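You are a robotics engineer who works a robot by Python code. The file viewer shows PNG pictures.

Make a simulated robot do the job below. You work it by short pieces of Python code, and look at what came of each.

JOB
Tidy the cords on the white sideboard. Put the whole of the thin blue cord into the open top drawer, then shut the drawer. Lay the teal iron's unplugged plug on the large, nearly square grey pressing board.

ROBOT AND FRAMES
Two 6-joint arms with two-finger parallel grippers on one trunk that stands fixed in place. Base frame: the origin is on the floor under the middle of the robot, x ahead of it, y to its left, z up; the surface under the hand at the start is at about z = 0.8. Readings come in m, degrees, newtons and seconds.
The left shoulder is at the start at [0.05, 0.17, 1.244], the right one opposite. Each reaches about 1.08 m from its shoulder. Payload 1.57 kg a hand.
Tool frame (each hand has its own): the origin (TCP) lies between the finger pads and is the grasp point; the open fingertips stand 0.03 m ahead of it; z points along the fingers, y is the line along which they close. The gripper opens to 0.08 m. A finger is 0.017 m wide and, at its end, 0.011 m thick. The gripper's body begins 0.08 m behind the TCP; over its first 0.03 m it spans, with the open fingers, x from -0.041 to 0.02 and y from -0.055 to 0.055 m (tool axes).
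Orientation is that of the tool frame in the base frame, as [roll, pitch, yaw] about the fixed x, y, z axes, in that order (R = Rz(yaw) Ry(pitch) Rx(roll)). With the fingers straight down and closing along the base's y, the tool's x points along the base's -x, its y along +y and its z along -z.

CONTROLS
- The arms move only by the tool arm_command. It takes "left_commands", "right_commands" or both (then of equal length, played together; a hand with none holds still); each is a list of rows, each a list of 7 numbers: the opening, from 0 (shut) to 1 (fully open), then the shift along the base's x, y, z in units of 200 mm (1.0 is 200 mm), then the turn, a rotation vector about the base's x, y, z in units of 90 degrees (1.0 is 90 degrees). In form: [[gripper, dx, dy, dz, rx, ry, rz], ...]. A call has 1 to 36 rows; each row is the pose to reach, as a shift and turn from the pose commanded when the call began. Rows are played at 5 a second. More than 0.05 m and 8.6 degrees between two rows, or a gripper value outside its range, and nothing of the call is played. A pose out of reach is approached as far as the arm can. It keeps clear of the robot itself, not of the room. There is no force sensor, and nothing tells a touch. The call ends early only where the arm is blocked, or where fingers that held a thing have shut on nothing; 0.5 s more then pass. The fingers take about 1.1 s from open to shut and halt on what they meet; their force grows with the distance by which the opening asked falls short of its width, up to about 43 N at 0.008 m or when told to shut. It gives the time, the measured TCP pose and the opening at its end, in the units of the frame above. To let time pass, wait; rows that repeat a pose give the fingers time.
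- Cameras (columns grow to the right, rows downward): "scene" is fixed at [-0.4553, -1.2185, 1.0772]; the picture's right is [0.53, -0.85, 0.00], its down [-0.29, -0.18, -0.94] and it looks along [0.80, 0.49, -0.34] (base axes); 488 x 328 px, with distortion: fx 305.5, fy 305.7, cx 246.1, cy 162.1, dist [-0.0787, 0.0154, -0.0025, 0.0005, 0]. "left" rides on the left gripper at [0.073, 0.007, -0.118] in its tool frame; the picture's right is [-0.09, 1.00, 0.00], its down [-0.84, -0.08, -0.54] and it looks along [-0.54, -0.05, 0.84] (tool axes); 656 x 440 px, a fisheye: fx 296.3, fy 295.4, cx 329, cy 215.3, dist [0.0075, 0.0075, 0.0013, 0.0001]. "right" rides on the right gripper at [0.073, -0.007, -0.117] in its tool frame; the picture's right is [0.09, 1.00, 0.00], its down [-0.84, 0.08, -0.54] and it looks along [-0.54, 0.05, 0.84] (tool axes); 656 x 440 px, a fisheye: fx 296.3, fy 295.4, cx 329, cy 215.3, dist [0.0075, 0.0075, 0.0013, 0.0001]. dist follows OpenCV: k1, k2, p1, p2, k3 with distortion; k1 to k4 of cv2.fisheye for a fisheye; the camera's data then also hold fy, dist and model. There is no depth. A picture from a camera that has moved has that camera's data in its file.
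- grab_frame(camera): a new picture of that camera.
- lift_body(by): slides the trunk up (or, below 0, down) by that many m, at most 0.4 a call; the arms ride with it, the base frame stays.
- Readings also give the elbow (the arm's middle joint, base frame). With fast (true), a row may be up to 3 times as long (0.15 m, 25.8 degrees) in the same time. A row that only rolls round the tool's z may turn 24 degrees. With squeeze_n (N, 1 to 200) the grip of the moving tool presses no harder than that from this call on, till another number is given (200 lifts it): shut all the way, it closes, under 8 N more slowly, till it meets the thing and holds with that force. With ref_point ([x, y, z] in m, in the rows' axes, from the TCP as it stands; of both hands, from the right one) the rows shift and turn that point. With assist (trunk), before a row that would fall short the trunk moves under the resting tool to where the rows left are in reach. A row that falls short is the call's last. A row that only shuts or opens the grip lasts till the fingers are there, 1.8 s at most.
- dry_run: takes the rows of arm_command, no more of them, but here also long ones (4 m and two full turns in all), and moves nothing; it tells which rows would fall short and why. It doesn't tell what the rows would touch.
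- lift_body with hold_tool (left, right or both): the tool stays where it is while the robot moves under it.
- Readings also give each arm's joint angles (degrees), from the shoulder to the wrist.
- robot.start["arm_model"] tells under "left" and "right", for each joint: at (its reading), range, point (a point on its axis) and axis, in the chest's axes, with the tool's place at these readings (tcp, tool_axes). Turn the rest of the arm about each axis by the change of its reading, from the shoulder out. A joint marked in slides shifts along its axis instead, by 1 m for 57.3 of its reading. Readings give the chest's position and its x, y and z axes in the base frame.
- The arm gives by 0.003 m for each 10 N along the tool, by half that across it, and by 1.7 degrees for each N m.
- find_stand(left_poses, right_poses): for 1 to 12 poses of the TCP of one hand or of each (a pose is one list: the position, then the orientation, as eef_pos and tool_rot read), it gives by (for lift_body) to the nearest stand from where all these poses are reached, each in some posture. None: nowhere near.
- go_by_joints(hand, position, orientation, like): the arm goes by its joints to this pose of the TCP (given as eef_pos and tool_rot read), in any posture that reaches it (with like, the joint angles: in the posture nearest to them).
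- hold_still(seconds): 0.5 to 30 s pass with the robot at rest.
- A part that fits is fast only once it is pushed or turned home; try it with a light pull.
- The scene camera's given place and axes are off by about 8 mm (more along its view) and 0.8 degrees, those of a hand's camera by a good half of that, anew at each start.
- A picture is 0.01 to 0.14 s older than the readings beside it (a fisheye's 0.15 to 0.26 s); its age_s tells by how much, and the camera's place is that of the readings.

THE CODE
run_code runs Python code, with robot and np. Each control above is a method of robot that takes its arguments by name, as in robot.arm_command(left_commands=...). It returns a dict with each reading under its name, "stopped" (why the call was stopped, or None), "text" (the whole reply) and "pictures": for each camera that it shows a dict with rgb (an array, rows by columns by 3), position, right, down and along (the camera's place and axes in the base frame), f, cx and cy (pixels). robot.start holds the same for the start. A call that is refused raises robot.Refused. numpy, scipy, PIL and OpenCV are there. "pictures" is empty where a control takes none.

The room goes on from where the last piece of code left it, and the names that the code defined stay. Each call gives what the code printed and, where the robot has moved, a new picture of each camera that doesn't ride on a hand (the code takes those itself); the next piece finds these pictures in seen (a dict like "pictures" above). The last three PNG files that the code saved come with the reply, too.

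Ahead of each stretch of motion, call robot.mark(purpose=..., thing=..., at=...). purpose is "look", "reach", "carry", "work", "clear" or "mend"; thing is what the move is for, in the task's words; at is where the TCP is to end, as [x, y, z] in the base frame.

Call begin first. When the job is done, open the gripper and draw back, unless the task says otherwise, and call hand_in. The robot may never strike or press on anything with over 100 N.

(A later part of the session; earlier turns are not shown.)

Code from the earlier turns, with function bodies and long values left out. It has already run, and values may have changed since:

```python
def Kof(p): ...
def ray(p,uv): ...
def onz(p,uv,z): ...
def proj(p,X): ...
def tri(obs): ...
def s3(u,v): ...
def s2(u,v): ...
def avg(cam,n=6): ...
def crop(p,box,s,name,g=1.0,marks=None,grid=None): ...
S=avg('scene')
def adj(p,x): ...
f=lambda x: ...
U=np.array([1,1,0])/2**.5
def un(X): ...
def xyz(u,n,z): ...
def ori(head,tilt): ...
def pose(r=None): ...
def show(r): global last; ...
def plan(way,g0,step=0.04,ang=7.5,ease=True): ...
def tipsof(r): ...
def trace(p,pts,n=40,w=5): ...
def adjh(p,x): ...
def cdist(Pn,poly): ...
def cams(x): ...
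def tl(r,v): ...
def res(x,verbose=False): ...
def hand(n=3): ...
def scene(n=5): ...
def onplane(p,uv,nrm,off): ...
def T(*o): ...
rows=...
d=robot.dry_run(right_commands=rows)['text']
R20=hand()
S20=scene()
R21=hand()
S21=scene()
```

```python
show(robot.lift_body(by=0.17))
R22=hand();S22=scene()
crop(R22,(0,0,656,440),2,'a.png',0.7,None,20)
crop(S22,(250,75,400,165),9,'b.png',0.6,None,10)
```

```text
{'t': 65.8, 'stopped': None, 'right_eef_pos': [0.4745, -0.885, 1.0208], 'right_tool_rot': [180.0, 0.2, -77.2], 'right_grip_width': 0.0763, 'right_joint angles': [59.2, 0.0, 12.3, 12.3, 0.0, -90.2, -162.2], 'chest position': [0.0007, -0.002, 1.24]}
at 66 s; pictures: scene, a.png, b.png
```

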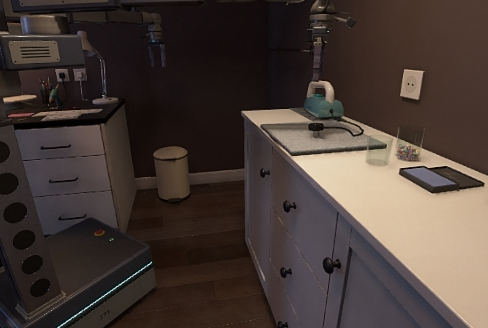

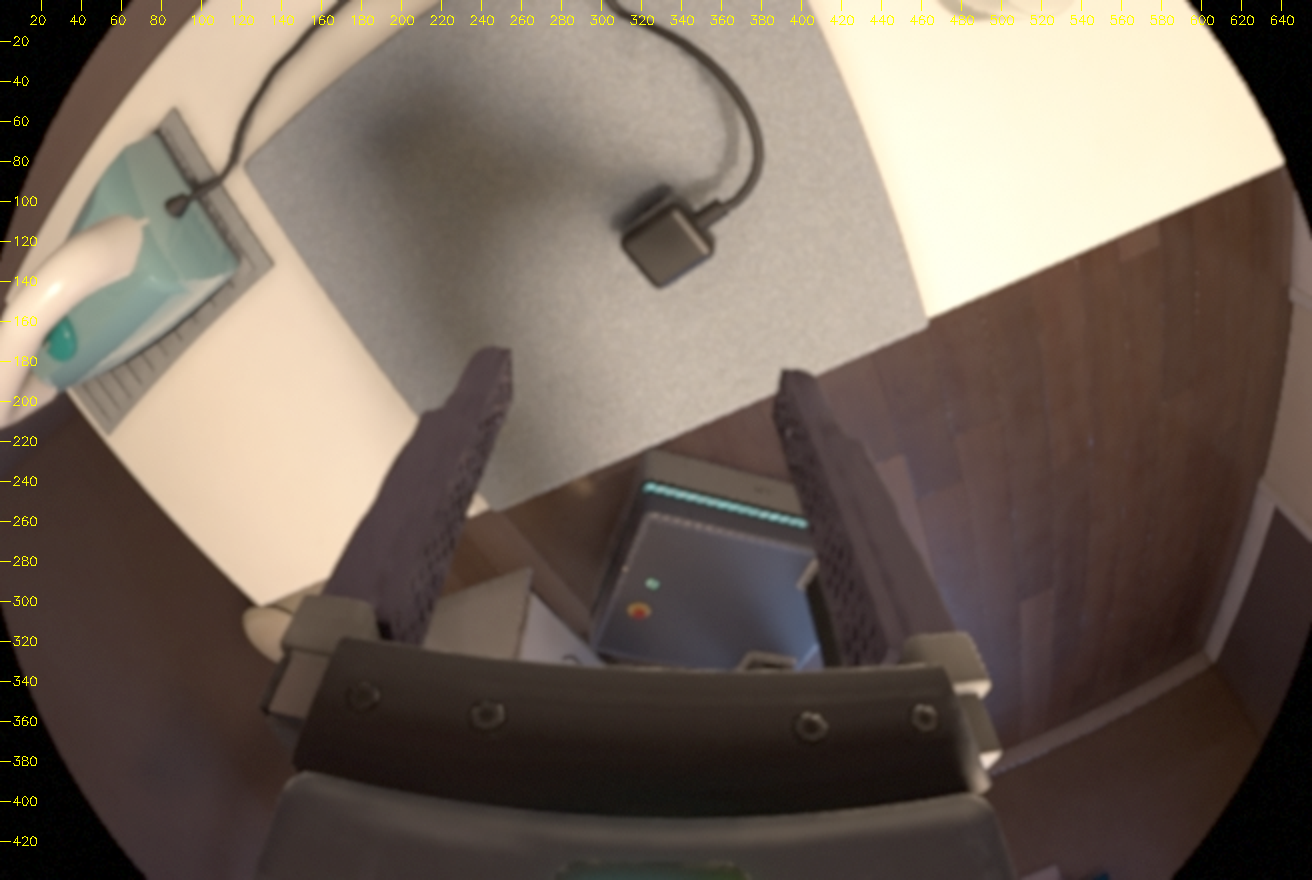

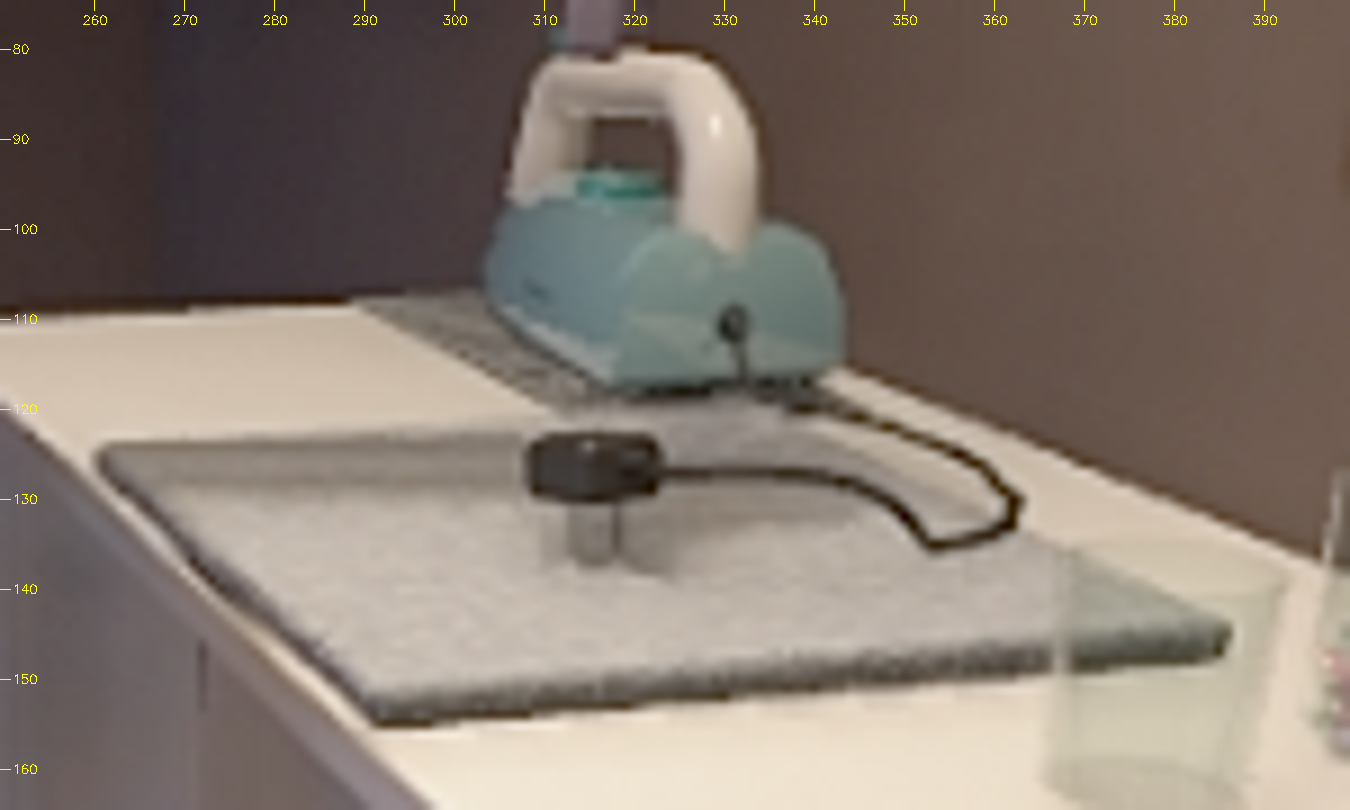

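```python
import time; time.sleep(3)
R23=hand();S23=scene()
print('plug',T((S23,(315.5,126.3)),(R23,s2(667,240))))
print('change',np.abs(R23['rgb'][90:150,300:380].astype(int)-R22['rgb'][90:150,300:380]).mean())
print('knobs',un(onplane(S23,[(286.3,205.8),(283,272)],U,-0.445)))
crop(np.concatenate([S['rgb'][60:328,188:488],S23['rgb'][60:328,188:488]],1),(0,0,600,268),3,'a.png',0.7,[(300+286.3-188,205.8-60)])
```

```text
plug (array([-0.2991, -0.9624,  0.8448]), 0.0007)
change 3.770277777777778
knobs [[-0.445  -0.8196  0.6563]
 [-0.445  -0.8191  0.4175]]
at 66 s; pictures: a.png
```

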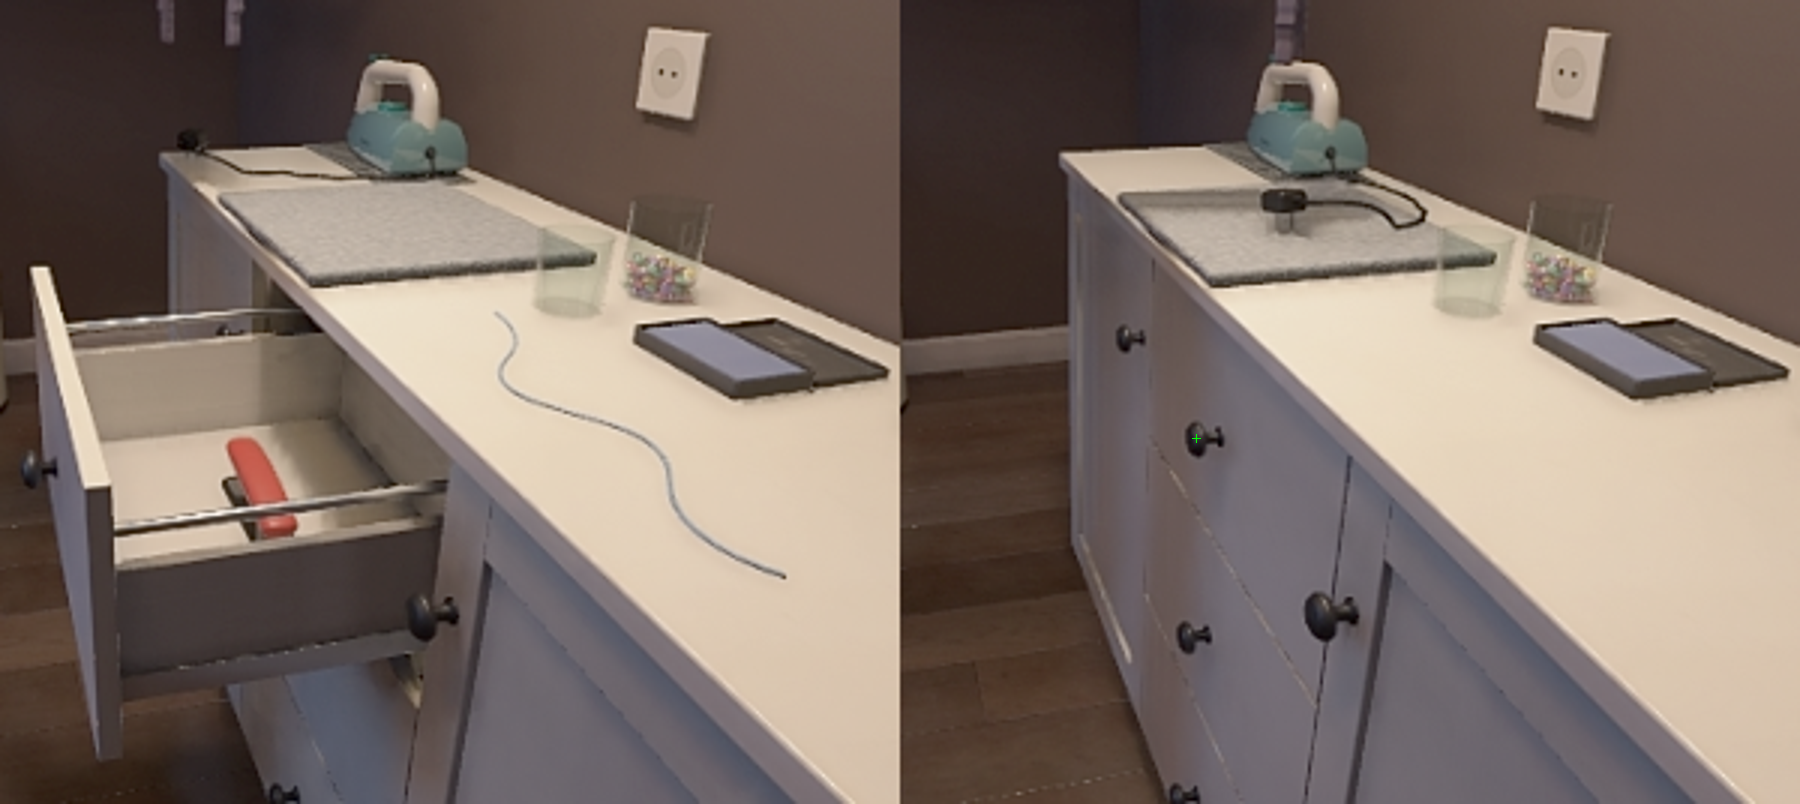

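Request:
hand_in()

```text
Handed in.
```

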